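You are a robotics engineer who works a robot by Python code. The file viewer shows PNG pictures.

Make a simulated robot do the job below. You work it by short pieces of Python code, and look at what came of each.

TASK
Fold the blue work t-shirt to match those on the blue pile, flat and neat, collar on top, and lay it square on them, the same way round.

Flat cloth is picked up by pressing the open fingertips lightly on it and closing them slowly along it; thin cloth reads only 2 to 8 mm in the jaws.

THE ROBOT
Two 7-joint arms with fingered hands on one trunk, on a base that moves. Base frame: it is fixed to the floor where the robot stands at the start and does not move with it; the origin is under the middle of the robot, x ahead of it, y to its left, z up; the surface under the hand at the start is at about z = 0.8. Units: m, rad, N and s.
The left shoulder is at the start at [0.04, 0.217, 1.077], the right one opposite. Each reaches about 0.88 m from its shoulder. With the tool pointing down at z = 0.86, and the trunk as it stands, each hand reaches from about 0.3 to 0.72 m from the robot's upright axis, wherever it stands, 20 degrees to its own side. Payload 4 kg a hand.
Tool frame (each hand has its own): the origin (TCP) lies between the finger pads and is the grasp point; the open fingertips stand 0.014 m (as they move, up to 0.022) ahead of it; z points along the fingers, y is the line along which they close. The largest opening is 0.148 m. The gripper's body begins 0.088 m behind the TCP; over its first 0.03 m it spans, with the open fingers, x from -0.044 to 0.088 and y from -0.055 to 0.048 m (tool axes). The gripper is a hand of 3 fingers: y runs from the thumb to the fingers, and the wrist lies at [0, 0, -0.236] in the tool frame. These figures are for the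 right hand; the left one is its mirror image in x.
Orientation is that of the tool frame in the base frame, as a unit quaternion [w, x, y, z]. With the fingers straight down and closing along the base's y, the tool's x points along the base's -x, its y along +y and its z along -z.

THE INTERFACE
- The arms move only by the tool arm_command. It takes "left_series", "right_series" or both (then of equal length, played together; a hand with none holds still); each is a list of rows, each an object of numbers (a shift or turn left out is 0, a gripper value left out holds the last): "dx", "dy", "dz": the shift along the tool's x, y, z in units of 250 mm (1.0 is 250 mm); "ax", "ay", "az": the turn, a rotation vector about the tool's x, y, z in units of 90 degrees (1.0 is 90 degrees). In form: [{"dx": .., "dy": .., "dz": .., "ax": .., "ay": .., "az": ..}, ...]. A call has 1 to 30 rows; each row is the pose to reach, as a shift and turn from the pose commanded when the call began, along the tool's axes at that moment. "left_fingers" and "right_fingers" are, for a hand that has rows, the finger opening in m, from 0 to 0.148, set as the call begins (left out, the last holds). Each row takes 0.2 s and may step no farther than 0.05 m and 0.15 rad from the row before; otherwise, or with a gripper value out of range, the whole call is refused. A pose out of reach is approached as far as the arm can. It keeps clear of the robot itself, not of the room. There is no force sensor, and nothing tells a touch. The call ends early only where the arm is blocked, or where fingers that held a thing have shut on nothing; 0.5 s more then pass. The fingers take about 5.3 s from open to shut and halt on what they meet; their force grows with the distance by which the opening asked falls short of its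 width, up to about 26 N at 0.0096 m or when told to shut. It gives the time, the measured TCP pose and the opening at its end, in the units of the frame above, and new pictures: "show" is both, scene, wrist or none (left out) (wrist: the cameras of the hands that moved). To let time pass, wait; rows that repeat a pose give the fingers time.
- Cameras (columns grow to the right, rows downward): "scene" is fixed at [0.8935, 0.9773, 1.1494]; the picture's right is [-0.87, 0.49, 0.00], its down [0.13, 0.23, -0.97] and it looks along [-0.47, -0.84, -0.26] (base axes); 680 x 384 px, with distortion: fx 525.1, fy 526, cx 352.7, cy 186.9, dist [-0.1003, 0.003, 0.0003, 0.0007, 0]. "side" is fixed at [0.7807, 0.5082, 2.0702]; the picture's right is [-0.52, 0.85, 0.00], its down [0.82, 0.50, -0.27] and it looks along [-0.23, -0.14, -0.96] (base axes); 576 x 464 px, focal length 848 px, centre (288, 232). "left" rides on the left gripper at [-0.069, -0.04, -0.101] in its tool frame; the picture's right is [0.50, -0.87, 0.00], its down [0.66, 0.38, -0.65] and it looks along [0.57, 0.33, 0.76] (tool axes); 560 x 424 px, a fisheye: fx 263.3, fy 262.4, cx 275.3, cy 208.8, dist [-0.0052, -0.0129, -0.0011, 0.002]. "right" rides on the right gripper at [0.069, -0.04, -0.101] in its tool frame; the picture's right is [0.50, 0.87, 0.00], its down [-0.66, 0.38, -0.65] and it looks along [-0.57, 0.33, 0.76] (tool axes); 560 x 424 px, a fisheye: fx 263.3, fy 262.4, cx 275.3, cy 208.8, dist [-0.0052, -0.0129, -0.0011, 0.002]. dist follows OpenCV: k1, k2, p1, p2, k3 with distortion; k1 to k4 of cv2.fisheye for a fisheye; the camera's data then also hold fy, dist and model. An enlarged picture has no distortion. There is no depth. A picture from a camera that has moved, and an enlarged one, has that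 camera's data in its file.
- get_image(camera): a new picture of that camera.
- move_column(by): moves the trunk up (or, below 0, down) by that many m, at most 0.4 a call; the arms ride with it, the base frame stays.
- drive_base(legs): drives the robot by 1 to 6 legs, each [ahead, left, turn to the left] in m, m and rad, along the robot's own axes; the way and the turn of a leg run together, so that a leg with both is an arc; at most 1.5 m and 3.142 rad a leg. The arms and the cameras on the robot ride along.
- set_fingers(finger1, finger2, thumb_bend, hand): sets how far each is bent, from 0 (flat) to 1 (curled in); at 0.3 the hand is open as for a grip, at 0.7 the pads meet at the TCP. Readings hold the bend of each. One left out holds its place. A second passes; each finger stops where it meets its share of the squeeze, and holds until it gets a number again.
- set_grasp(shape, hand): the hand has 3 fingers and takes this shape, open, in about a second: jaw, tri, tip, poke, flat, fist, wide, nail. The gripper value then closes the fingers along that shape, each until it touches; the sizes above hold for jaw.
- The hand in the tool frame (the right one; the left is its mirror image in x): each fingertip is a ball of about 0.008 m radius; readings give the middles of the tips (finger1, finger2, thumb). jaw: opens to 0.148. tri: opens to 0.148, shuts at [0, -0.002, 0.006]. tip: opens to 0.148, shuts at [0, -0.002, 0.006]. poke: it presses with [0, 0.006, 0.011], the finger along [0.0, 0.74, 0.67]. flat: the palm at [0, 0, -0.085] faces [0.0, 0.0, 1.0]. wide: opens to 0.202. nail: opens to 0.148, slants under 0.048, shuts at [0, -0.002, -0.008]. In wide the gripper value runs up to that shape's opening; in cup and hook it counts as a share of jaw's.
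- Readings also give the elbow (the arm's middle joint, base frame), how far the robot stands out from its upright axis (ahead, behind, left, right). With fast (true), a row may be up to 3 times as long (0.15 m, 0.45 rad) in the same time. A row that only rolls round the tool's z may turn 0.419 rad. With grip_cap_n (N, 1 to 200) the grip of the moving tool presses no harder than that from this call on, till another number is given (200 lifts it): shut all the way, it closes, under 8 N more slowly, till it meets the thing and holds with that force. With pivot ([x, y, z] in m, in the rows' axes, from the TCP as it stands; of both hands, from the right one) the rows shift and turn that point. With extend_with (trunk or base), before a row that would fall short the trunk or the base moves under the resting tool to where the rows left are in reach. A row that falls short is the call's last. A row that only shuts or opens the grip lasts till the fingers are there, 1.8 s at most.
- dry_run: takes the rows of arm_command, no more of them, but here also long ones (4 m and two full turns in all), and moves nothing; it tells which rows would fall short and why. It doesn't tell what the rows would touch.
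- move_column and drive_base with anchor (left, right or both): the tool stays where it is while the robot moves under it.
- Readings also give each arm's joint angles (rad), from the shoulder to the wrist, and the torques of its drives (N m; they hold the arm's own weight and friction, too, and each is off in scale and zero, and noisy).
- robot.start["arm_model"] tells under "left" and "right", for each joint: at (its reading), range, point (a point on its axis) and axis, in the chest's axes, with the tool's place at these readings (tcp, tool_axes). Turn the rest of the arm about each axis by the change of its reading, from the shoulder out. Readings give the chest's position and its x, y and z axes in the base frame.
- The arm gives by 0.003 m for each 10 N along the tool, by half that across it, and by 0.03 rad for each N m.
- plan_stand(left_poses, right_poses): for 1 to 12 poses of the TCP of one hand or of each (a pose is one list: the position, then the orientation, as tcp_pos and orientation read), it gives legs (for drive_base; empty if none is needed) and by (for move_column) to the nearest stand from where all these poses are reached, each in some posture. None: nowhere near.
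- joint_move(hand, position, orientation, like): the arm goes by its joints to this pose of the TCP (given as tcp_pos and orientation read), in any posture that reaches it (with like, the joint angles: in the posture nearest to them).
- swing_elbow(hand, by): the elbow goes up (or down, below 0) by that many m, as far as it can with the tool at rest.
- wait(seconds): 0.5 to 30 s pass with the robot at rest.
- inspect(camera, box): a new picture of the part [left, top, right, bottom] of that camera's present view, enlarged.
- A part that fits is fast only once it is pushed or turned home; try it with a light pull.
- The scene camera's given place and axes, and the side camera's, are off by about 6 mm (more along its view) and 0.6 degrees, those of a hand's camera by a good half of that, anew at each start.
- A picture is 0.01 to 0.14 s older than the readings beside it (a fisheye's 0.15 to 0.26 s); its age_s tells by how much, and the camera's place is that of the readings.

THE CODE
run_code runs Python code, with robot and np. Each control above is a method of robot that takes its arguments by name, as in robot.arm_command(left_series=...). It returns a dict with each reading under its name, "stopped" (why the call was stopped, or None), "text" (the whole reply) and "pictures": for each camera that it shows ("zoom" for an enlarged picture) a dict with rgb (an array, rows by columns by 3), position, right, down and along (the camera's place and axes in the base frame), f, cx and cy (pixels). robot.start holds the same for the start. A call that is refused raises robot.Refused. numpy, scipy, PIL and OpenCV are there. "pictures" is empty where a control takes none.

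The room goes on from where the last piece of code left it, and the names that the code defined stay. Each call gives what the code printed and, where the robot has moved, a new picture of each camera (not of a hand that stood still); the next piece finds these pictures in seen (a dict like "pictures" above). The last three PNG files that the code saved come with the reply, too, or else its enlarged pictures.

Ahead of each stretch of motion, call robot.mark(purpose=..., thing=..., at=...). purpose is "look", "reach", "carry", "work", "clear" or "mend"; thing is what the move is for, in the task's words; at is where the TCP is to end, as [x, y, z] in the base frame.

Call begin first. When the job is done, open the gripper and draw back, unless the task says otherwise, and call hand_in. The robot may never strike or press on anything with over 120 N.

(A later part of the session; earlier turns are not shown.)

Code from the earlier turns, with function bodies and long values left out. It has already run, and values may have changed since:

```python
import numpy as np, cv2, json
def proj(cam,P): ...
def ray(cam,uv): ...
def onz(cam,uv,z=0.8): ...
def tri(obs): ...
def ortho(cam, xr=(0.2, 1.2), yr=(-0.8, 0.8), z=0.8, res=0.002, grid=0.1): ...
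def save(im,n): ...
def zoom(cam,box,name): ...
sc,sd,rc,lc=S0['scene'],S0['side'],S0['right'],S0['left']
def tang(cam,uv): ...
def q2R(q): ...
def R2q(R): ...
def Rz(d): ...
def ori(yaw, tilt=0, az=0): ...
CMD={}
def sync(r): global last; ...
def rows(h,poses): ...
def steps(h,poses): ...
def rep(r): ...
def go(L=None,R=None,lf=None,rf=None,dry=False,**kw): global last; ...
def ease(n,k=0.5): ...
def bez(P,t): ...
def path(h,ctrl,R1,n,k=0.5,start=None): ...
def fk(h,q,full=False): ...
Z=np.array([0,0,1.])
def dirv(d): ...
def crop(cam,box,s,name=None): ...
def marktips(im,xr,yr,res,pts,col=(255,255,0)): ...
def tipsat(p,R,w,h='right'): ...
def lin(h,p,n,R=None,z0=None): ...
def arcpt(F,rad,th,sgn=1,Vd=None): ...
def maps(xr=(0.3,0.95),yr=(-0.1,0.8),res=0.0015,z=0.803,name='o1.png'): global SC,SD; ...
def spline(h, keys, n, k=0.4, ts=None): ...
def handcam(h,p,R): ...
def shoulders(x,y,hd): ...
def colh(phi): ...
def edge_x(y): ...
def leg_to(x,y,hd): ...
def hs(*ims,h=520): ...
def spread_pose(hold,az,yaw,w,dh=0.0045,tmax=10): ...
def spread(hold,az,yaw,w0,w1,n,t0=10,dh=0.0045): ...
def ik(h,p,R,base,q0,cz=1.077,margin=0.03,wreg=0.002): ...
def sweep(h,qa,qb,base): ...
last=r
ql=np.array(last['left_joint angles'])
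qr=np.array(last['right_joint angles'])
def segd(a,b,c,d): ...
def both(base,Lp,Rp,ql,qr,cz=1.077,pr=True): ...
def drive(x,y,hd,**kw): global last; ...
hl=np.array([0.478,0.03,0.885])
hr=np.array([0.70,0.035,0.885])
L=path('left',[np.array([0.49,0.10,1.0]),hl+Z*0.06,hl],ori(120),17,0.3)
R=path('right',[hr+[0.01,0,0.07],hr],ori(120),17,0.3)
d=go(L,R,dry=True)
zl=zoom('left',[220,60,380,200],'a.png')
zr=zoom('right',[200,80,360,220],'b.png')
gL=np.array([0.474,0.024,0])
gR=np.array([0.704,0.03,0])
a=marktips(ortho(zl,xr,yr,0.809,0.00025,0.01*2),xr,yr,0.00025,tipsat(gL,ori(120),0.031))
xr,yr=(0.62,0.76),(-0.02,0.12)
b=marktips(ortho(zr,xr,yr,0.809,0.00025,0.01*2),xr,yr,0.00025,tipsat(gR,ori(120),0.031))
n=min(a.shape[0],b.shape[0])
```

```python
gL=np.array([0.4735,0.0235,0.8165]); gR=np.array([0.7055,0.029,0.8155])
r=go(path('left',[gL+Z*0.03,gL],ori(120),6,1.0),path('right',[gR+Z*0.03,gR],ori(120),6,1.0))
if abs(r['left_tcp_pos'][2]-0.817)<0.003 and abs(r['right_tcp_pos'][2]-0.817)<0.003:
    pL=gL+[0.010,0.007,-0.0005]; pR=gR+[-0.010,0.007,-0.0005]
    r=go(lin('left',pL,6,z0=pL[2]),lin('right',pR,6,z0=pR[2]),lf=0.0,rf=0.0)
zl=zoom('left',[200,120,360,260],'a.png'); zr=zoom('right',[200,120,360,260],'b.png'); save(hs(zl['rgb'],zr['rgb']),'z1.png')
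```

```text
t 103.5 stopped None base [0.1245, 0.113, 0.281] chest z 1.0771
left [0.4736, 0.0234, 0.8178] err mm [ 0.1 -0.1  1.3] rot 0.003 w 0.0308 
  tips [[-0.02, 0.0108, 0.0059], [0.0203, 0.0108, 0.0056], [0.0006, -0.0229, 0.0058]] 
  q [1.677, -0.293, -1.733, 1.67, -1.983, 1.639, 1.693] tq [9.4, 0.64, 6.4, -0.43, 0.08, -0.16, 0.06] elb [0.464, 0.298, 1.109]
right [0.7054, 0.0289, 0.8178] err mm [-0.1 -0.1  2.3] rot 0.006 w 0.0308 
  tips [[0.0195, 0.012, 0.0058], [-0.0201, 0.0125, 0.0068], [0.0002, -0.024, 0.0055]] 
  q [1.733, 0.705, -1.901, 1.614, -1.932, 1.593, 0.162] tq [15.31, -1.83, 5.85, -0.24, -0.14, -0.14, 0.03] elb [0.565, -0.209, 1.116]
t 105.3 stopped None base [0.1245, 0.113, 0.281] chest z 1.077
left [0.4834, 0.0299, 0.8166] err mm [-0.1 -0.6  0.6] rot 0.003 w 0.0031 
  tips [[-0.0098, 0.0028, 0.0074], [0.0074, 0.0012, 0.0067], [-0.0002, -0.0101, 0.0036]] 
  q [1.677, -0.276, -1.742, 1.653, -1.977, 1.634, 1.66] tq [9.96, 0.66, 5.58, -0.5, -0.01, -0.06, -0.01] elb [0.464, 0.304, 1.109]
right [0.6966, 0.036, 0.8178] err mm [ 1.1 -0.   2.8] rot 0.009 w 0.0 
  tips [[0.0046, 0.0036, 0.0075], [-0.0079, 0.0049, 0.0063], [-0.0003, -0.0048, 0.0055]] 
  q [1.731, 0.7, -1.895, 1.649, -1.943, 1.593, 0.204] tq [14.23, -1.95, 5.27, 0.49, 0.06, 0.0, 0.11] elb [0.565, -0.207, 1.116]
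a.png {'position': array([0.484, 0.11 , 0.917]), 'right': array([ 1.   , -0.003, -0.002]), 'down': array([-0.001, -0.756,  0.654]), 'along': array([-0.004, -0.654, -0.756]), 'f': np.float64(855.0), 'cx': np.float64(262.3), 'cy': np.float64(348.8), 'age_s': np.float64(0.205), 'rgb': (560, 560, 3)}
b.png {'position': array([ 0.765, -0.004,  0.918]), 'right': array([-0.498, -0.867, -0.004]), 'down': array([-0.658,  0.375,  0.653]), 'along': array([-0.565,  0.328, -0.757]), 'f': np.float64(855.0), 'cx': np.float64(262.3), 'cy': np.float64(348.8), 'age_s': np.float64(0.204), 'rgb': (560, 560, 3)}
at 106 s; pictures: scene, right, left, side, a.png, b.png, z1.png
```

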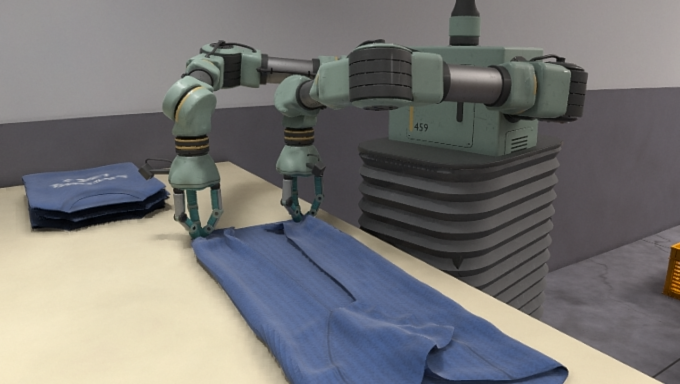

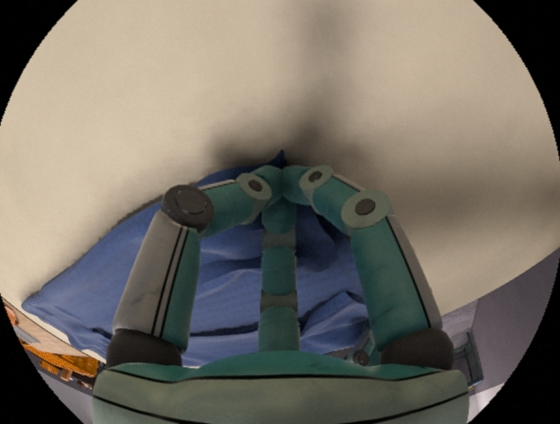

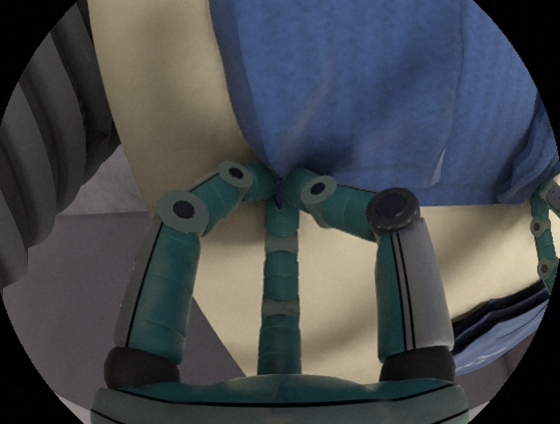

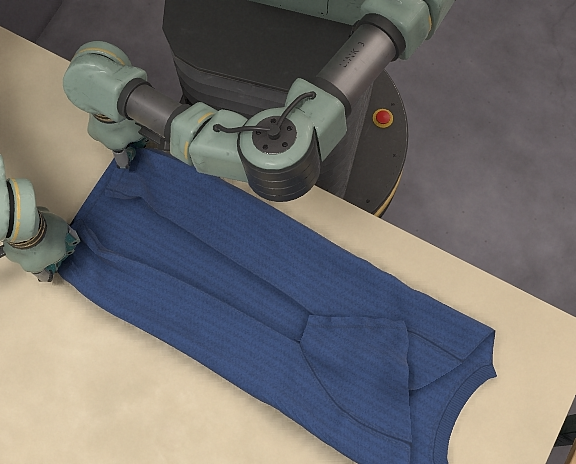

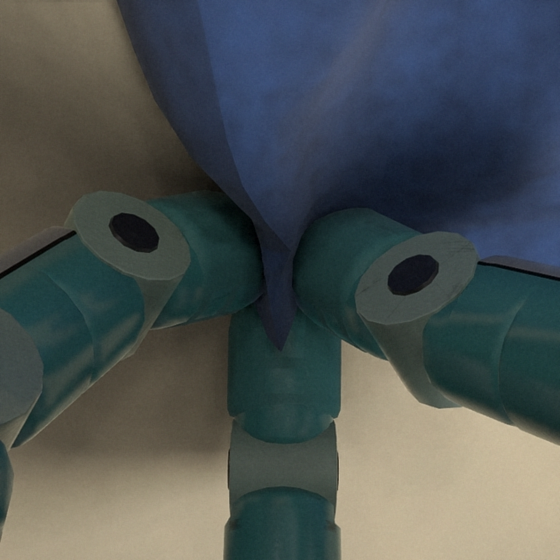

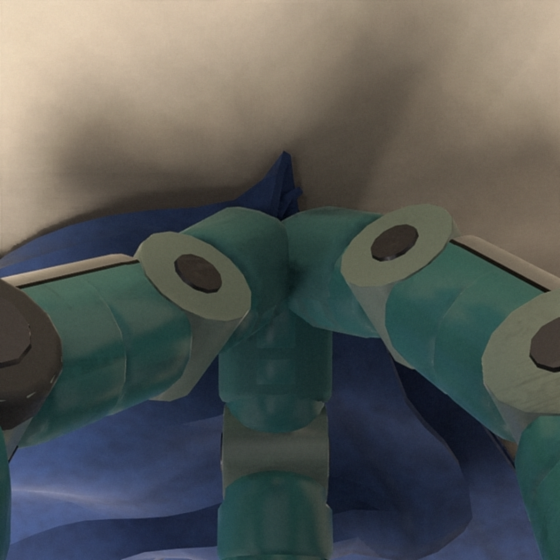

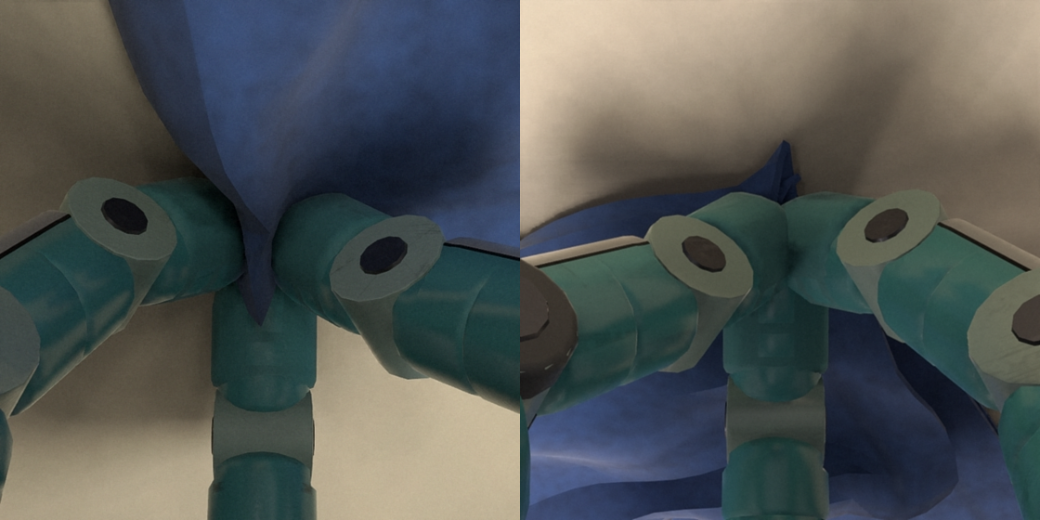

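```python
robot.mark(purpose='mend',thing='far hem corner of the blue work t-shirt',at=[0.69,0.03,0.817])
p=CMD['right'][0].copy()
r=go(None,lin('right',p+Z*0.018,2))
zr=zoom('right',[200,110,360,260],'b.png'); zs=zoom('scene',[170,205,260,265],'c.png')
```

```text
t 106.6 stopped None base [0.1245, 0.113, 0.281] chest z 1.077
left [0.4835, 0.0299, 0.8164] err mm [ 0.  -0.6  0.4] rot 0.003 w 0.0039 
  tips [[-0.0098, 0.0028, 0.0074], [0.006, 0.0021, 0.0072], [-0.0002, -0.0101, 0.0036]] 
  q [1.676, -0.276, -1.742, 1.653, -1.977, 1.634, 1.66] tq [10.51, 1.04, 6.12, -0.89, -0.01, -0.02, 0.02] elb [0.464, 0.304, 1.109]
right [0.6954, 0.0358, 0.8329] err mm [-0.1 -0.2 -0.1] rot 0.008 w 0.0 
  tips [[0.0038, 0.0049, 0.0065], [-0.0052, 0.0027, 0.0048], [-0.0002, -0.0046, 0.0047]] 
  q [1.763, 0.703, -1.892, 1.656, -1.929, 1.623, 0.19] tq [17.54, -1.66, 6.61, -0.08, 0.11, 0.14, 0.06] elb [0.564, -0.208, 1.125]
b.png {'position': array([ 0.764, -0.005,  0.934]), 'right': array([-0.498, -0.868, -0.001]), 'down': array([-0.656,  0.376,  0.654]), 'along': array([-0.567,  0.326, -0.756]), 'f': np.float64(846.5), 'cx': np.float64(262.3), 'cy': np.float64(367.4), 'age_s': np.float64(0.198), 'rgb': (560, 560, 3)}
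c.png {'position': array([0.894, 0.977, 1.149]), 'right': array([-0.872,  0.489,  0.   ]), 'down': array([ 0.127,  0.227, -0.966]), 'along': array([-0.472, -0.842, -0.261]), 'f': np.float64(3311.9), 'cx': np.float64(1218.5), 'cy': np.float64(-114.3), 'age_s': np.float64(0.123), 'rgb': (385, 680, 3)}
at 107 s; pictures: scene, right, side, b.png, c.png
```

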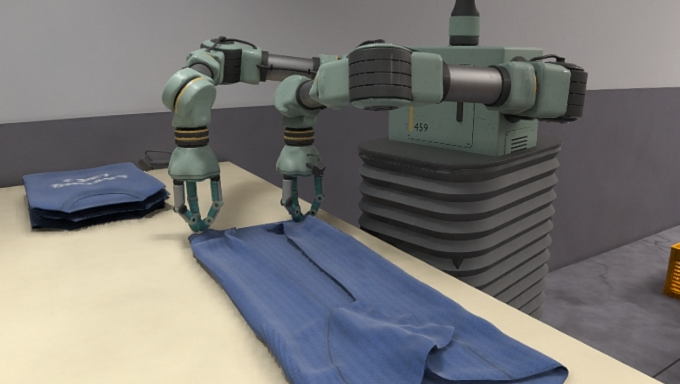

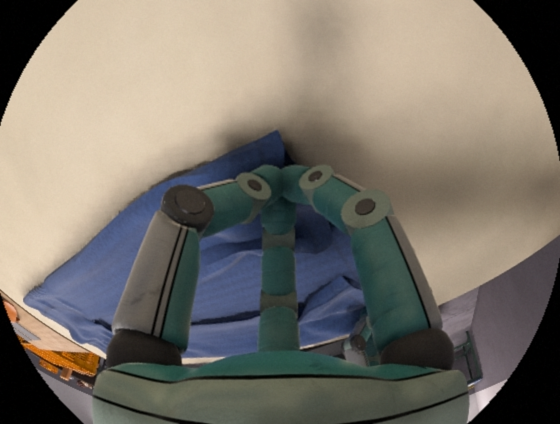

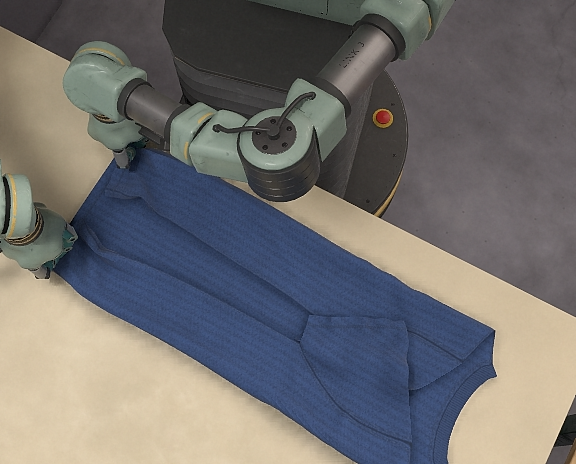

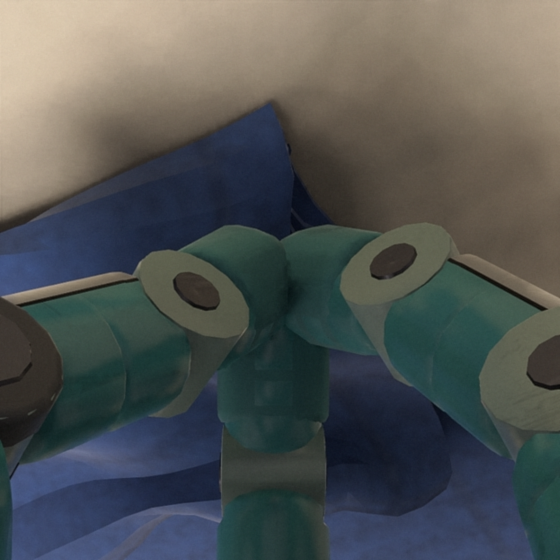

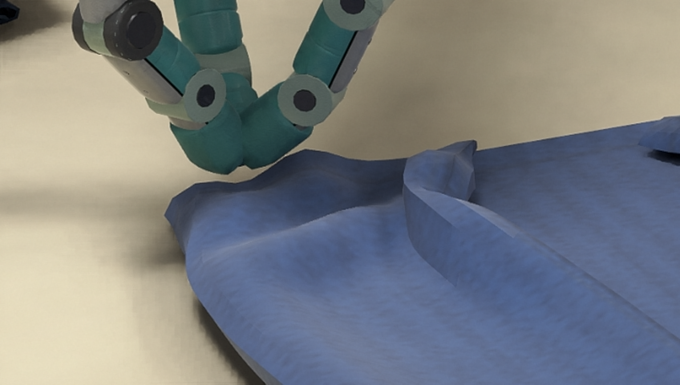

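```python
cor=onz(zr,(271,101),0.812); print(cor,onz(zr,(120,172),0.808),onz(zr,(330,222),0.803))
gR=np.array([cor[0]-0.007-0.026,0.029,0.8150]); print(np.round(tipsat(gR,ori(120),0.044),3))
p=CMD['right'][0].copy()
R=path('right',[np.array([gR[0],gR[1],0.84]),gR+Z*0.02,gR],ori(120),8,0.3)
r=go(None,R,rf=0.044)
zr=zoom('right',[200,110,360,260],'b.png')
```

```text
[0.71775597 0.02067135 0.812     ] [0.71800899 0.0489563  0.808     ] [0.68960696 0.02442966 0.803     ]
[[ 0.685 -0.001  0.809]
 [ 0.659  0.044  0.809]
 [ 0.711  0.044  0.809]]
t 108.6 stopped None base [0.1245, 0.113, 0.281] chest z 1.077
left [0.4833, 0.0299, 0.8165] err mm [-0.2 -0.6  0.5] rot 0.003 w 0.0039 
  tips [[-0.0098, 0.0028, 0.0074], [0.006, 0.0021, 0.0072], [-0.0002, -0.0101, 0.0036]] 
  q [1.676, -0.276, -1.742, 1.653, -1.977, 1.634, 1.66] tq [9.54, 0.68, 5.41, -1.33, 0.0, -0.03, -0.08] elb [0.464, 0.304, 1.109]
right [0.6844, 0.0292, 0.8177] err mm [-0.4  0.2  2.7] rot 0.007 w 0.0441 
  tips [[0.0256, 0.0149, 0.0064], [-0.0247, 0.0149, 0.0053], [-0.0006, -0.0298, 0.0066]] 
  q [1.737, 0.73, -1.895, 1.71, -1.955, 1.595, 0.232] tq [14.68, -1.43, 5.79, -0.14, -0.15, -0.15, 0.06] elb [0.561, -0.217, 1.116]
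b.png {'position': array([ 0.753, -0.011,  0.918]), 'right': array([-0.497, -0.868, -0.002]), 'down': array([-0.656,  0.374,  0.655]), 'along': array([-0.568,  0.327, -0.756]), 'f': np.float64(846.5), 'cx': np.float64(262.3), 'cy': np.float64(367.4), 'age_s': np.float64(0.222), 'rgb': (560, 560, 3)}
at 109 s; pictures: scene, right, side, b.png
```

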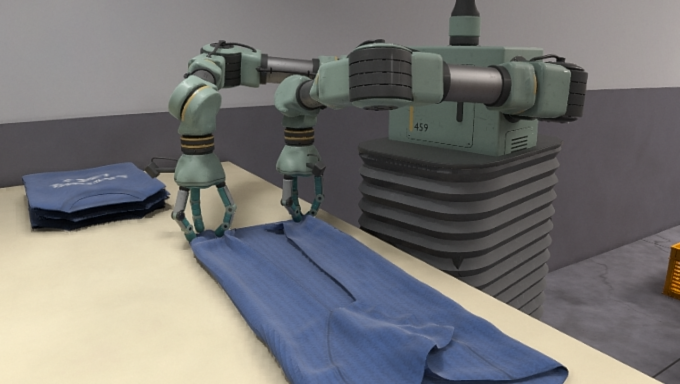

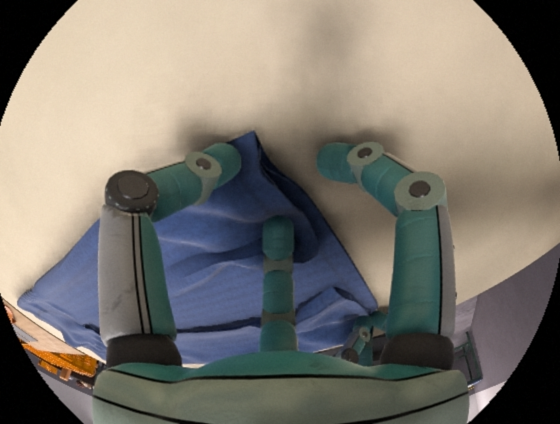

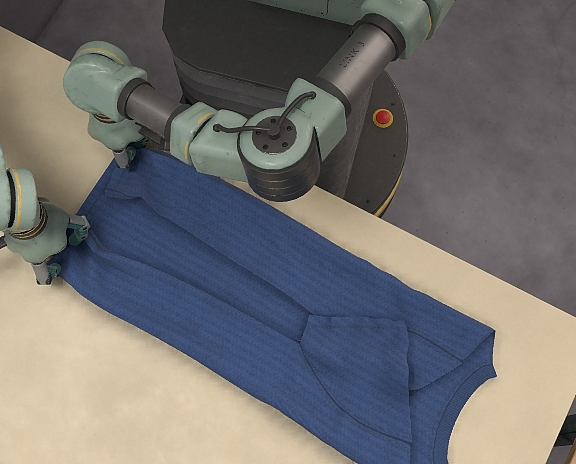

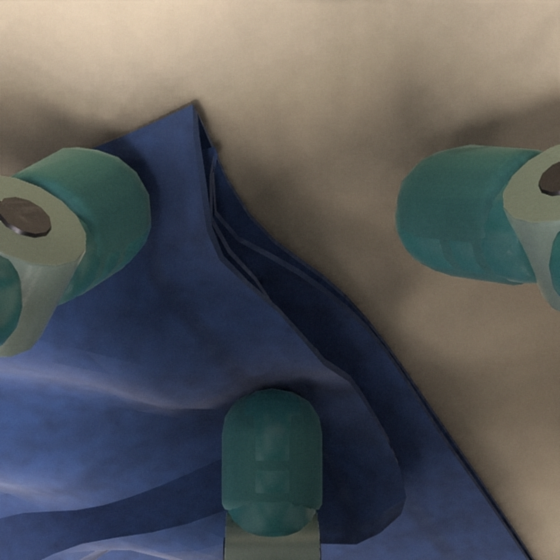

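```python
pR=gR+[-0.014,0.010,0]
r=go(None,lin('right',pR,8),rf=0.0)
zr=zoom('right',[200,110,360,260],'b.png')
```

```text
t 112.9 stopped None base [0.1245, 0.113, 0.281] chest z 1.077
left [0.4835, 0.0299, 0.8165] err mm [ 0.  -0.6  0.5] rot 0.003 w 0.0039 
  tips [[-0.0098, 0.0028, 0.0074], [0.006, 0.0021, 0.0072], [-0.0002, -0.0101, 0.0036]] 
  q [1.676, -0.276, -1.742, 1.653, -1.977, 1.634, 1.658] tq [10.42, 0.61, 5.8, -0.51, -0.04, 0.01, 0.01] elb [0.464, 0.304, 1.109]
right [0.6715, 0.0391, 0.8173] err mm [0.7 0.1 2.3] rot 0.008 w 0.0035 
  tips [[0.0069, 0.0048, 0.0063], [-0.0084, 0.0054, 0.0041], [0.0002, -0.0104, 0.006]] 
  q [1.733, 0.723, -1.887, 1.758, -1.969, 1.595, 0.293] tq [14.18, -1.86, 5.32, 0.95, 0.14, 0.14, 0.05] elb [0.563, -0.214, 1.116]
b.png {'position': array([ 0.74 , -0.002,  0.918]), 'right': array([-0.498, -0.867, -0.004]), 'down': array([-0.658,  0.375,  0.653]), 'along': array([-0.565,  0.328, -0.757]), 'f': np.float64(846.5), 'cx': np.float64(262.3), 'cy': np.float64(367.4), 'age_s': np.float64(0.2), 'rgb': (560, 560, 3)}
at 113 s; pictures: scene, right, side, b.png
```

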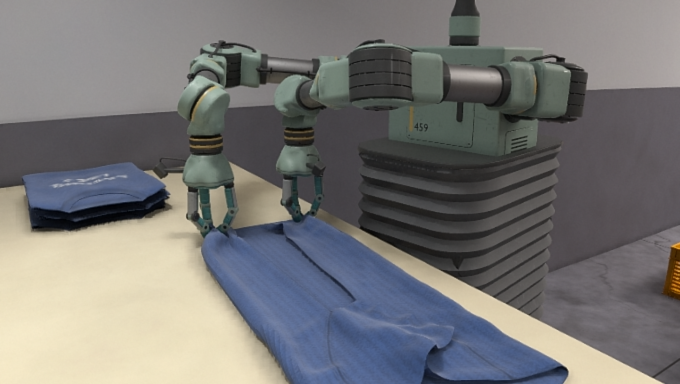

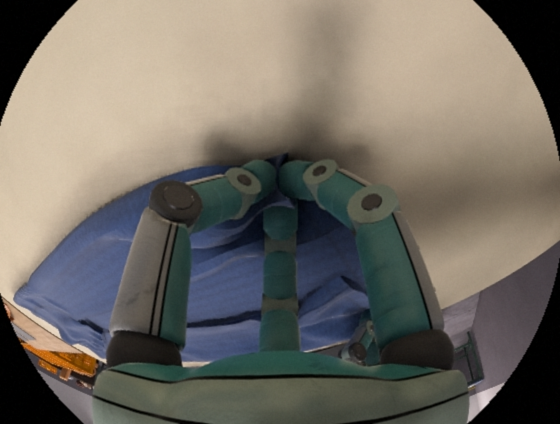

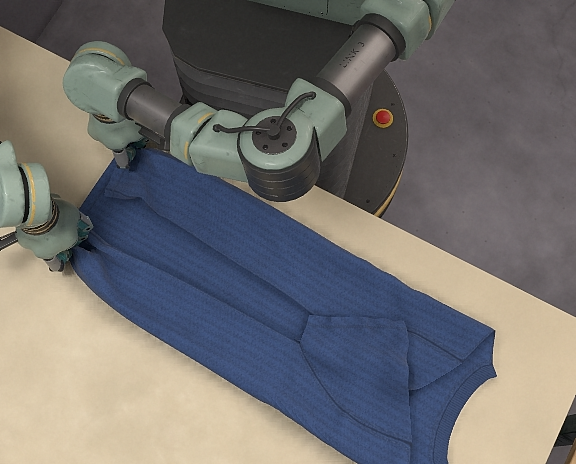

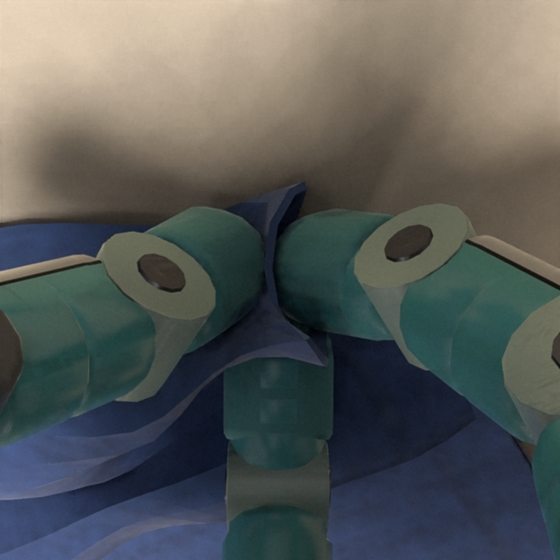

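```python
pl,pr=CMD['left'][0].copy(),CMD['right'][0].copy()
eL=np.array([0.486,0.140,0.968]); eR=np.array([0.677,0.148,0.968])
L=path('left',[pl+[0,0.01,0.06],eL+[0,-0.05,-0.02],eL],ori(120,5,270),10,0.7); R=path('right',[pr+[0,0.01,0.06],eR+[0,-0.05,-0.02],eR],ori(120,5,270),10,0.7)
d=go(L,R,dry=True)
if 'every row' in d['text']:
    robot.mark(purpose='work',thing='blue work t-shirt: fold the hem up to the shoulders',at=[0.475,0.625,0.85])
    r=go(L,R); c=zoom('scene',[150,130,580,384],'z3.png')
```

```text
[('left', (np.float64(0.0276), 0.012)), ('right', (np.float64(0.0278), 0.012))]
every row is in reach
left fingertips at the last pose, as now bent (base frame): [[0.479, 0.145, 0.96], [0.487, 0.133, 0.961], [0.494, 0.144, 0.963]]
right fingertips at the last pose, as now bent (base frame): [[0.677, 0.139, 0.963], [0.667, 0.151, 0.964], [0.685, 0.152, 0.962]]
t 117.9 stopped None base [0.1245, 0.113, 0.281] chest z 1.0774
left [0.486, 0.1395, 0.9674] err mm [ 0.  -0.5 -0.6] rot 0.004 w 0.0039 
  tips [[-0.0087, 0.0031, 0.0074], [0.006, 0.0021, 0.0072], [-0.0002, -0.0101, 0.0036]] 
  q [1.897, 0.098, -1.51, 1.871, -1.789, 1.784, 1.464] tq [12.4, 1.66, 6.83, -2.95, 0.22, 0.04, 0.04] elb [0.431, 0.433, 1.197]
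right [0.6766, 0.1478, 0.9685] err mm [-0.4 -0.2  0.5] rot 0.004 w 0.0035 
  tips [[0.0056, 0.0046, 0.0062], [-0.0084, 0.0054, 0.0041], [0.0004, -0.0096, 0.0055]] 
  q [1.99, 0.36, -1.862, 1.419, -1.817, 1.925, 0.124] tq [18.54, -1.16, 6.07, -1.67, 0.0, 0.0, 0.09] elb [0.5621, -0.091, 1.214]
z3.png {'position': array([0.894, 0.977, 1.149]), 'right': array([-0.872,  0.489,  0.   ]), 'down': array([ 0.127,  0.227, -0.966]), 'along': array([-0.472, -0.842, -0.261]), 'f': np.float64(772.7), 'cx': np.float64(320.9), 'cy': np.float64(85.2), 'age_s': np.float64(0.114), 'rgb': (385, 680, 3)}
at 118 s; pictures: scene, right, left, side, z3.png
```

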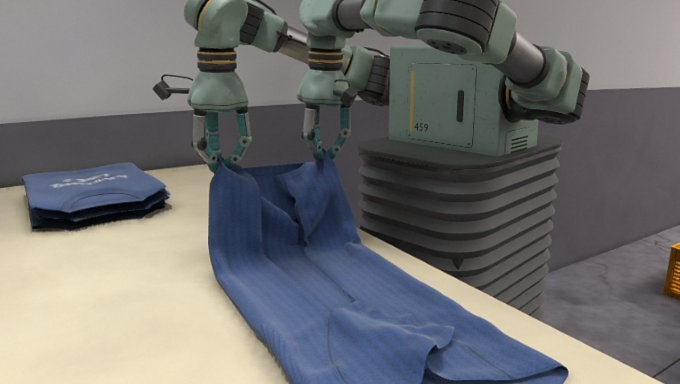

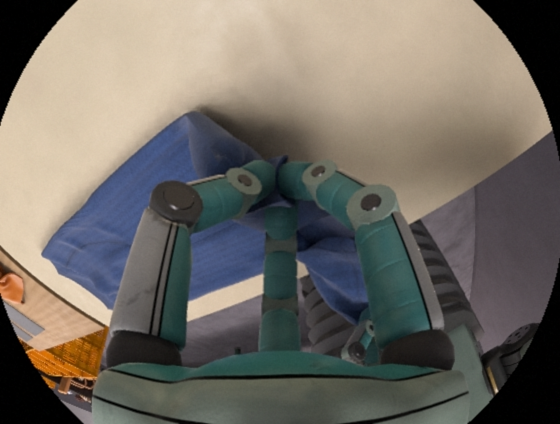

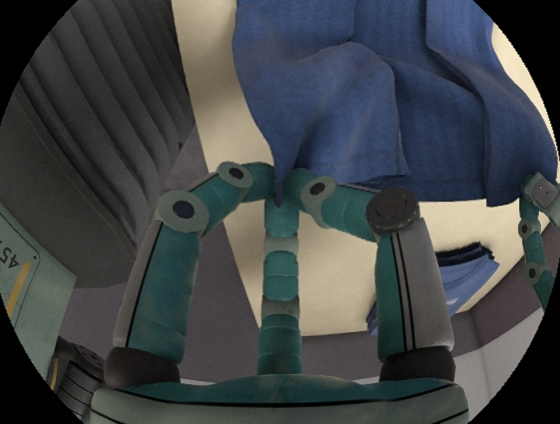

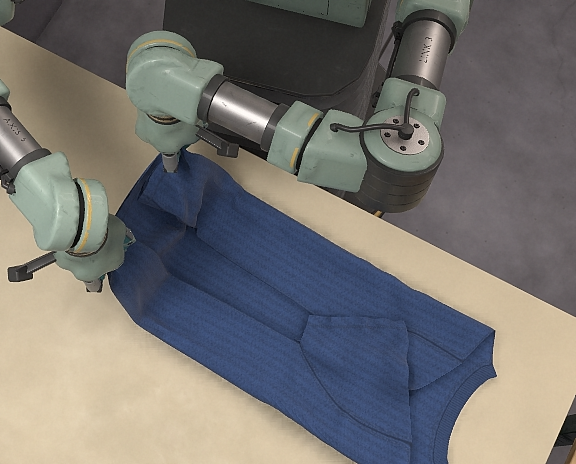

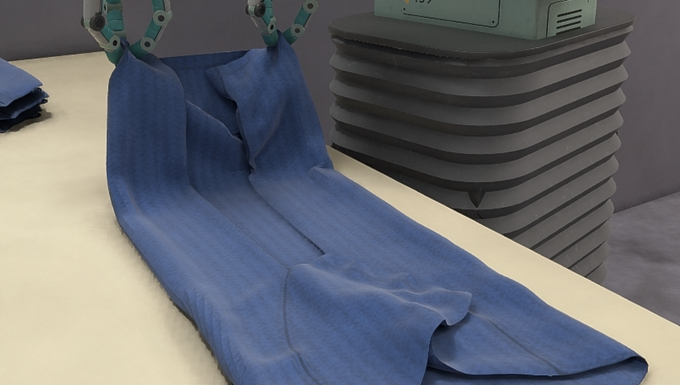

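```python
r=drive(0.108,0.525,16.1)
maps(); c=zoom('scene',[150,130,580,384],'z3.png')
```

```text
t 121.0 stopped None base [0.1034, 0.5282, 0.282] chest z 1.0774
left [0.4644, 0.5559, 0.9672] err mm [0. 0. 0.] rot 0.0 w 0.0039 
  tips [[-0.0087, 0.0031, 0.0074], [0.006, 0.0021, 0.0072], [-0.0002, -0.0101, 0.0036]] 
  q [1.897, 0.098, -1.51, 1.873, -1.789, 1.784, 1.466] tq [11.44, 1.87, 7.07, -3.02, 0.09, 0.01, 0.01] elb [0.41, 0.851, 1.197]
right [0.6555, 0.5637, 0.9687] err mm [0. 0. 0.] rot 0.0 w 0.0035 
  tips [[0.0056, 0.0046, 0.0062], [-0.0084, 0.0054, 0.0041], [0.0004, -0.0096, 0.0055]] 
  q [1.99, 0.36, -1.862, 1.421, -1.817, 1.925, 0.126] tq [18.22, -1.63, 6.1, -1.76, 0.01, 0.03, 0.02] elb [0.541, 0.326, 1.214]
z3.png {'position': array([0.894, 0.977, 1.149]), 'right': array([-0.872,  0.489,  0.   ]), 'down': array([ 0.127,  0.227, -0.966]), 'along': array([-0.472, -0.842, -0.261]), 'f': np.float64(772.7), 'cx': np.float64(320.9), 'cy': np.float64(85.2), 'age_s': np.float64(0.128), 'rgb': (385, 680, 3)}
at 121 s; pictures: scene, right, left, side, o1.png, z3.png
```

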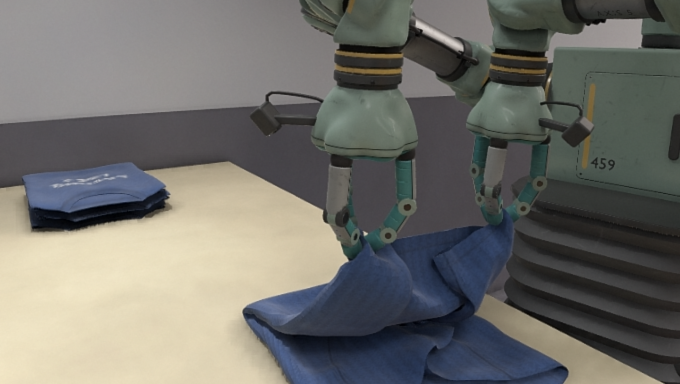

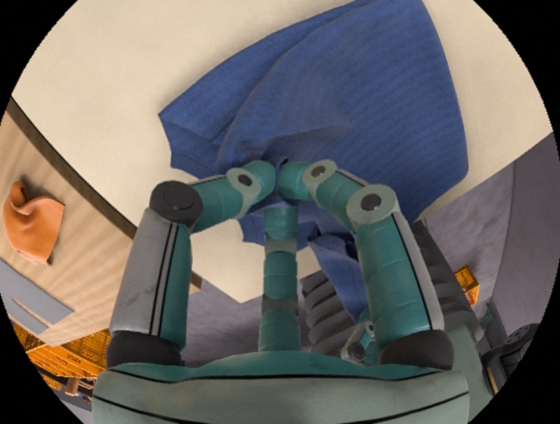

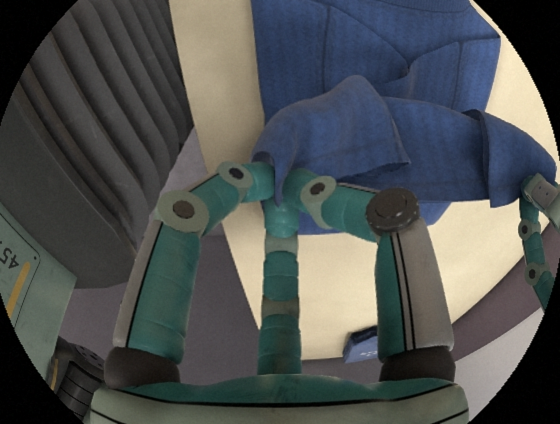

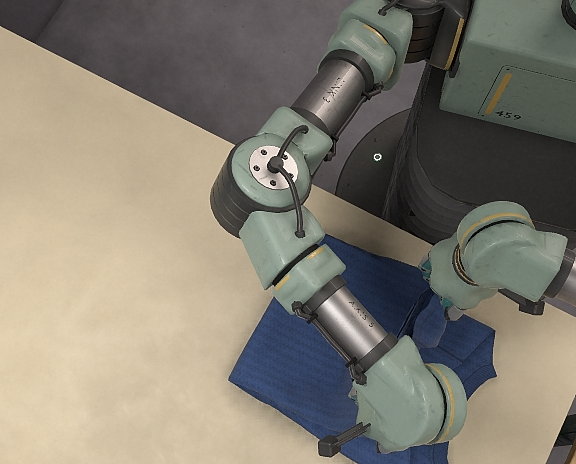

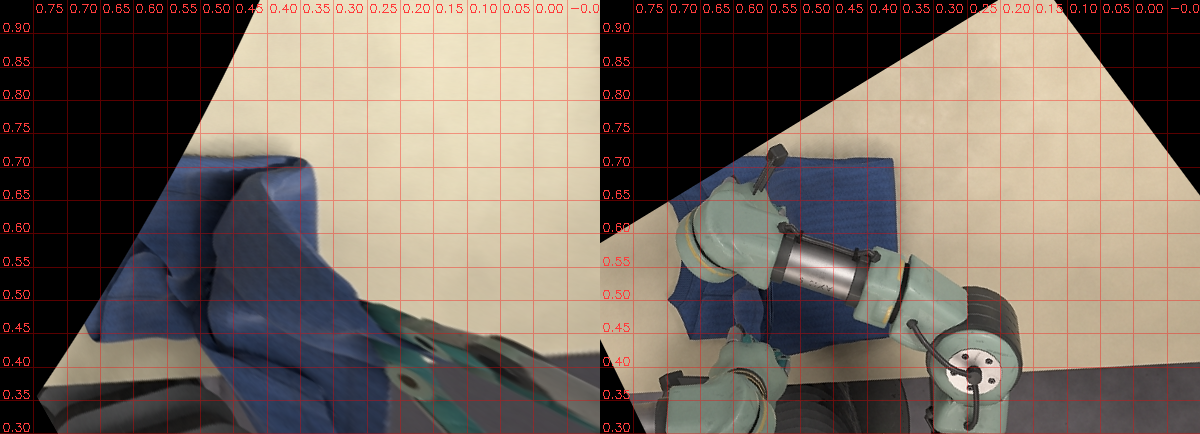

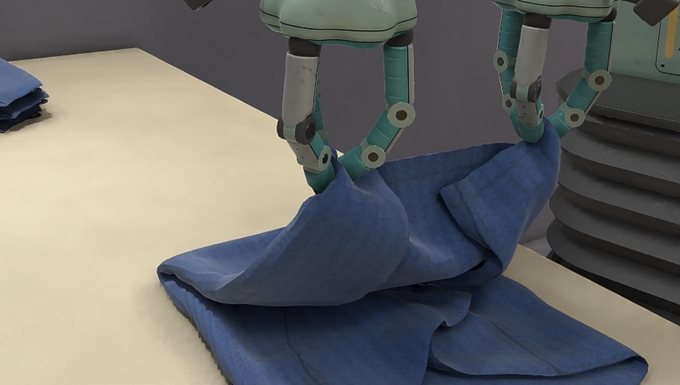

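```python
S8=dict(seen); r8=S8['right']
save(crop(r8,(0,80,280,360),3),'z1.png')
for z in(0.8,0.83,0.86,0.9):
    print(z,'R',[onz(r8,uv,z).round(3)[:2].tolist() for uv in[(12,115),(100,214),(194,288)]],'L',[onz(lc,uv,z).round(3)[:2].tolist() for uv in[(34,58),(94,131)]])
print('orange',tri([(r8,(18,181)),(lc,(23,75))]))
eL=np.array([0.470,0.641,0.852]); eR=np.array([0.661,0.648,0.852])
for pt,az in[(40,280),(36,285),(32,290),(28,295)]:
    L=path('left',[np.array([0.468,0.615,0.92]),eL],ori(120,36,270),10,0.7); R=path('right',[np.array([0.659,0.622,0.92]),eR],ori(120,pt,az),10,0.7)
    d=go(L,R,dry=True)
    if 'every row' in d['text']: break
print(pt,az)
```

```text
0.8 R [[0.879, 0.852], [0.662, 0.849], [0.449, 0.842]] L [[0.714, 0.85], [0.488, 0.841]]
0.83 R [[0.862, 0.817], [0.669, 0.814], [0.479, 0.808]] L [[0.694, 0.822], [0.485, 0.814]]
0.86 R [[0.844, 0.782], [0.676, 0.78], [0.509, 0.774]] L [[0.674, 0.793], [0.481, 0.786]]
0.9 R [[0.822, 0.736], [0.685, 0.734], [0.55, 0.729]] L [[0.647, 0.756], [0.477, 0.749]]
orange (array([0.81833604, 1.05108891, 0.70133904]), [array([11.5, -4.5]), array([-9.3,  2.7])])
[('left', (np.float64(0.0192), 0.073)), ('right', (np.float64(0.0193), 0.083))]
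every row is in reach
left fingertips at the last pose, as now bent (base frame): [[0.463, 0.643, 0.842], [0.471, 0.633, 0.85], [0.479, 0.643, 0.845]]
right fingertips at the last pose, as now bent (base frame): [[0.661, 0.639, 0.851], [0.653, 0.649, 0.845], [0.67, 0.648, 0.845]]
40 280
at 121 s; pictures: scene, side, z1.png
```

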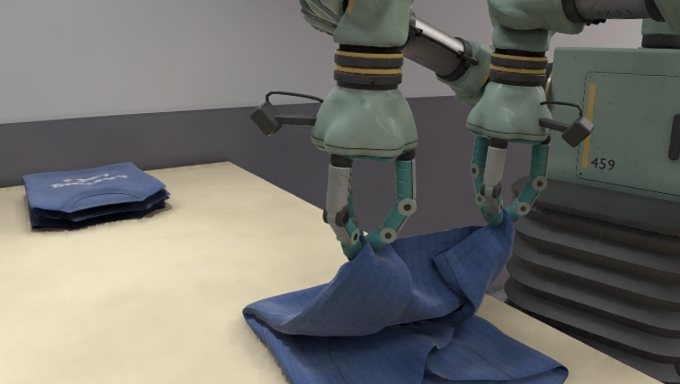

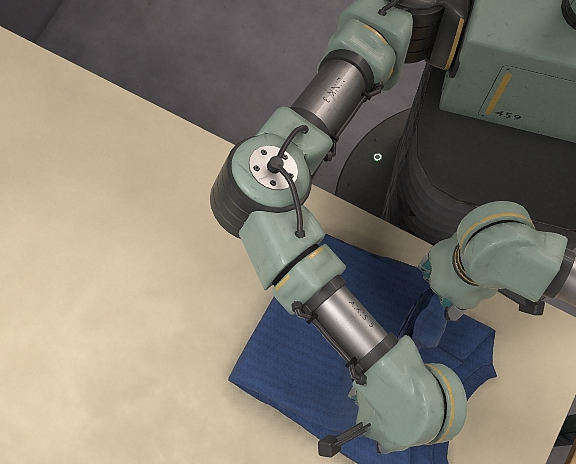

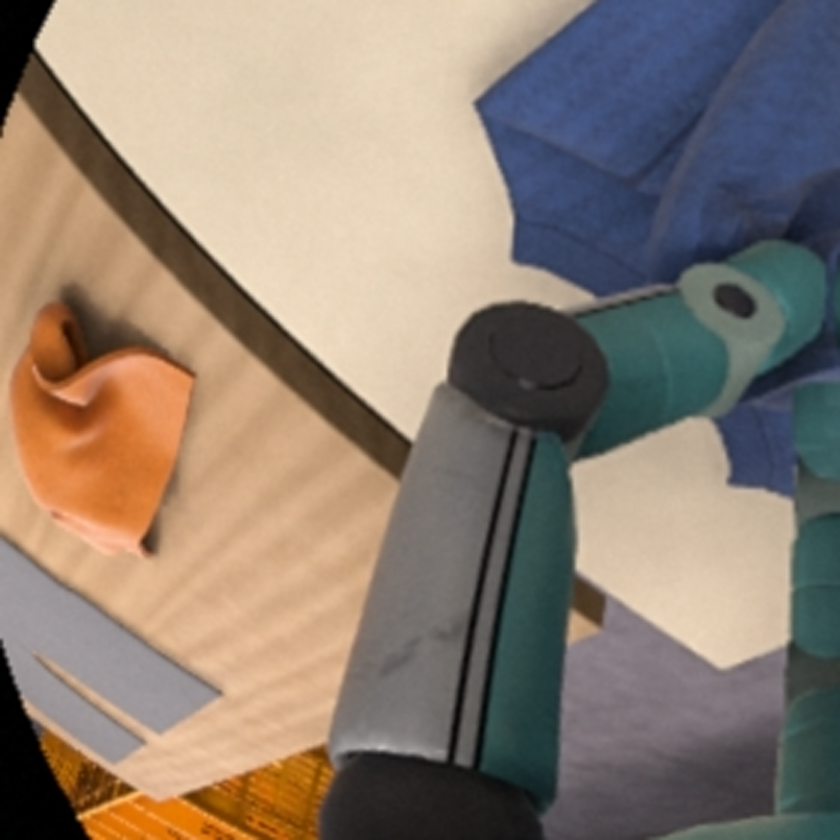

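```python
r=go(L,R); maps(); c=zoom('scene',[220,220,600,384],'z3.png')
```

```text
t 124.9 stopped None base [0.1033, 0.5285, 0.282] chest z 1.0745
left [0.4703, 0.6422, 0.852] err mm [0.3 1.2 0. ] rot 0.004 w 0.0039 
  tips [[-0.0087, 0.0031, 0.0074], [0.006, 0.0021, 0.0072], [-0.0002, -0.0101, 0.0036]] 
  q [1.37, 0.621, -1.41, 2.065, -1.792, 1.318, 1.241] tq [11.7, 0.05, 7.66, 0.87, 0.21, -0.23, 0.09] elb [0.323, 1.016, 1.018]
right [0.6615, 0.6525, 0.8516] err mm [ 0.5  4.5 -0.4] rot 0.006 w 0.0035 
  tips [[0.0056, 0.0046, 0.0062], [-0.0084, 0.0054, 0.0041], [0.0004, -0.0096, 0.0055]] 
  q [1.688, -0.372, -2.325, 0.555, -2.101, 2.313, -0.309] tq [19.35, 1.07, 2.4, -2.74, -0.27, 0.07, 0.07] elb [0.476, 0.573, 1.094]
z3.png {'position': array([0.894, 0.977, 1.149]), 'right': array([-0.872,  0.489,  0.   ]), 'down': array([ 0.127,  0.227, -0.966]), 'along': array([-0.472, -0.842, -0.261]), 'f': np.float64(909.5), 'cx': np.float64(234.9), 'cy': np.float64(12.3), 'age_s': np.float64(0.113), 'rgb': (385, 680, 3)}
at 125 s; pictures: scene, right, left, side, o1.png, z3.png
```

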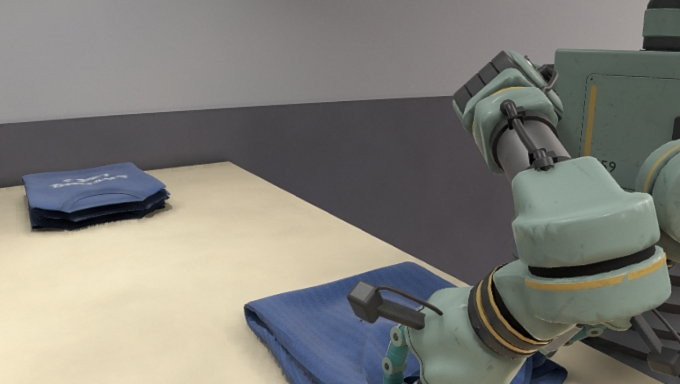

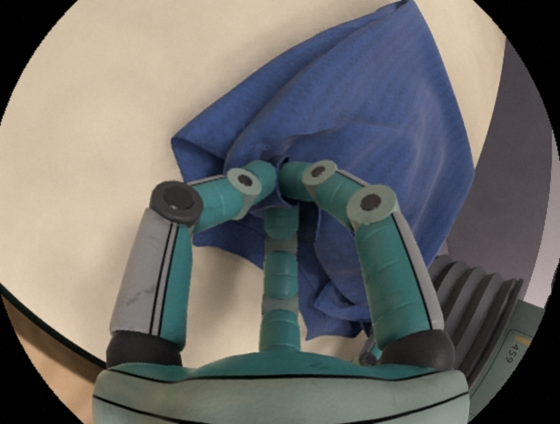

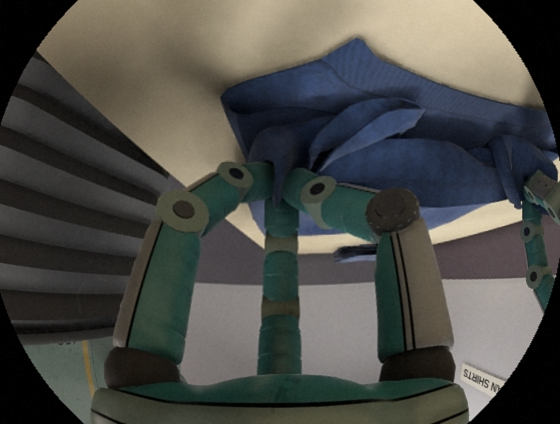

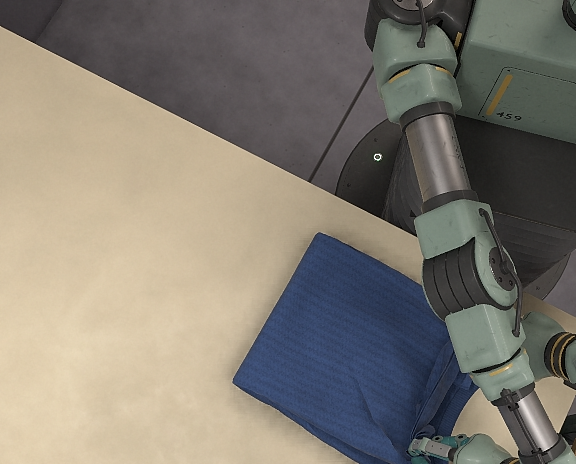

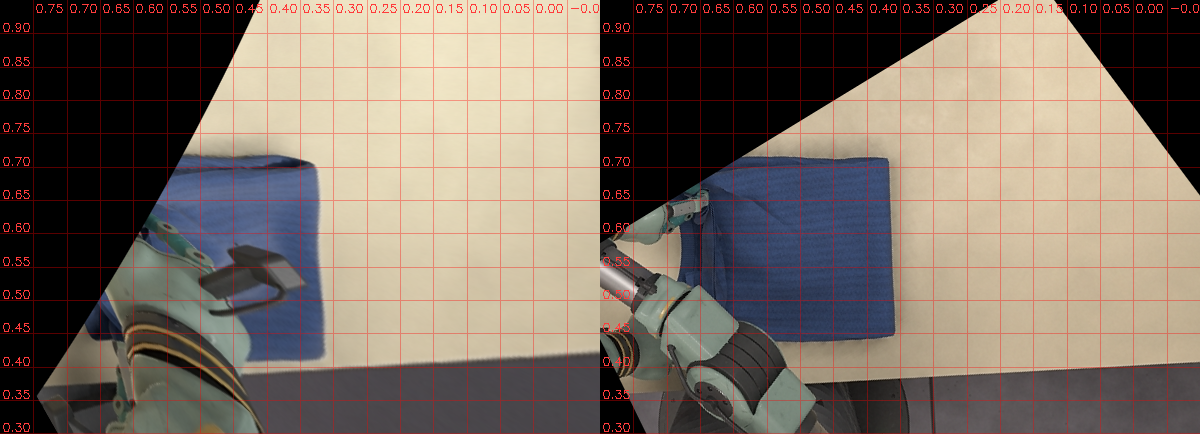

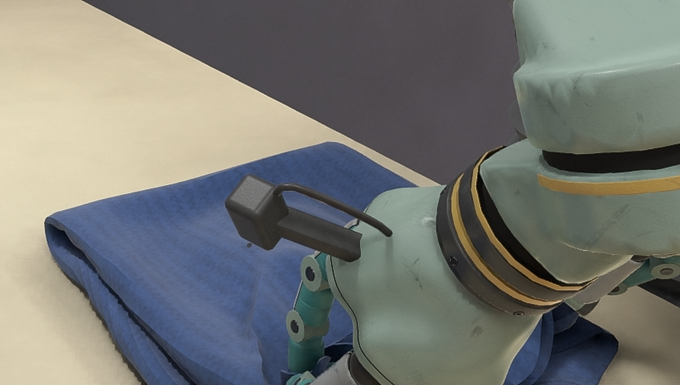

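```python
zl=zoom('left',[200,30,540,260],'a.png')
pl,pr=CMD['left'][0].copy(),CMD['right'][0].copy()
ts=[0,0.25,0.55,1]
L=spline('left',[(pl+[0,0.004,0.002],ori(120,35,270)),(pl+[0,0.03,0.018],ori(120,24,270)),((0.475,0.645,0.935),ori(120,0,270))],11,0.2,ts)
R=spline('right',[(pr+[0.002,0.003,0.002],ori(120,38,280)),(pr+[0.006,0.028,0.018],ori(120,24,280)),((0.67,0.645,0.935),ori(120,0,280))],11,0.2,ts)
d=go(L,R,dry=True)
if 'every row' in d['text']:
    robot.mark(purpose='clear',thing='hem of the blue work t-shirt',at=[float(x) for x in L[-1][0]])
    r=go(L,R,lf=0.03,rf=0.03); c=zoom('scene',[220,220,600,384],'z3.png'); c2=zoom('side',[220,220,520,464],'z2.png')
```

```text
a.png {'position': array([0.47 , 0.766, 0.887]), 'right': array([ 1.   , -0.003,  0.001]), 'down': array([-0.002, -0.225,  0.974]), 'along': array([-0.002, -0.974, -0.225]), 'f': np.float64(223.9), 'cx': np.float64(79.6), 'cy': np.float64(480.1), 'age_s': np.float64(0.191), 'rgb': (560, 560, 3)}
[('left', (np.float64(0.0178), 0.092)), ('right', (np.float64(0.0184), 0.092))]
every row is in reach
left fingertips at the last pose, as now bent (base frame): [[0.468, 0.652, 0.928], [0.476, 0.64, 0.928], [0.484, 0.651, 0.931]]
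right fingertips at the last pose, as now bent (base frame): [[0.669, 0.639, 0.928], [0.661, 0.65, 0.93], [0.678, 0.65, 0.928]]
t 128.6 stopped None base [0.1033, 0.5285, 0.282] chest z 1.0769
left [0.4754, 0.6454, 0.9348] err mm [ 0.4  0.4 -0.2] rot 0.005 w 0.03 
  tips [[-0.0188, 0.0114, 0.0065], [0.0203, 0.011, 0.0058], [-0.0005, -0.0231, 0.0062]] 
  q [1.864, 0.274, -1.599, 1.957, -1.869, 1.826, 1.333] tq [12.13, 0.3, 7.26, -1.66, 0.06, 0.0, 0.12] elb [0.39, 0.912, 1.181]
right [0.6701, 0.6458, 0.9342] err mm [ 0.1  0.8 -0.8] rot 0.007 w 0.0308 
  tips [[0.0195, 0.0118, 0.0058], [-0.0189, 0.0109, 0.0059], [0.0004, -0.0227, 0.0056]] 
  q [1.766, 0.206, -1.604, 1.197, -2.079, 2.026, 0.077] tq [19.5, 0.49, 6.07, 0.36, -0.04, -0.03, 0.11] elb [0.556, 0.389, 1.147]
z3.png {'position': array([0.894, 0.977, 1.149]), 'right': array([-0.872,  0.489,  0.   ]), 'down': array([ 0.127,  0.227, -0.966]), 'along': array([-0.472, -0.842, -0.261]), 'f': np.float64(909.5), 'cx': np.float64(234.9), 'cy': np.float64(12.3), 'age_s': np.float64(0.123), 'rgb': (385, 680, 3)}
z2.png {'position': array([0.781, 0.508, 2.07 ]), 'right': array([-0.521,  0.854,  0.   ]), 'down': array([ 0.821,  0.501, -0.274]), 'along': array([-0.234, -0.143, -0.962]), 'f': np.float64(1611.6), 'cx': np.float64(132.1), 'cy': np.float64(22.8), 'age_s': np.float64(0.131), 'rgb': (464, 576, 3)}
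at 129 s; pictures: scene, right, left, side, a.png, z3.png, z2.png
```

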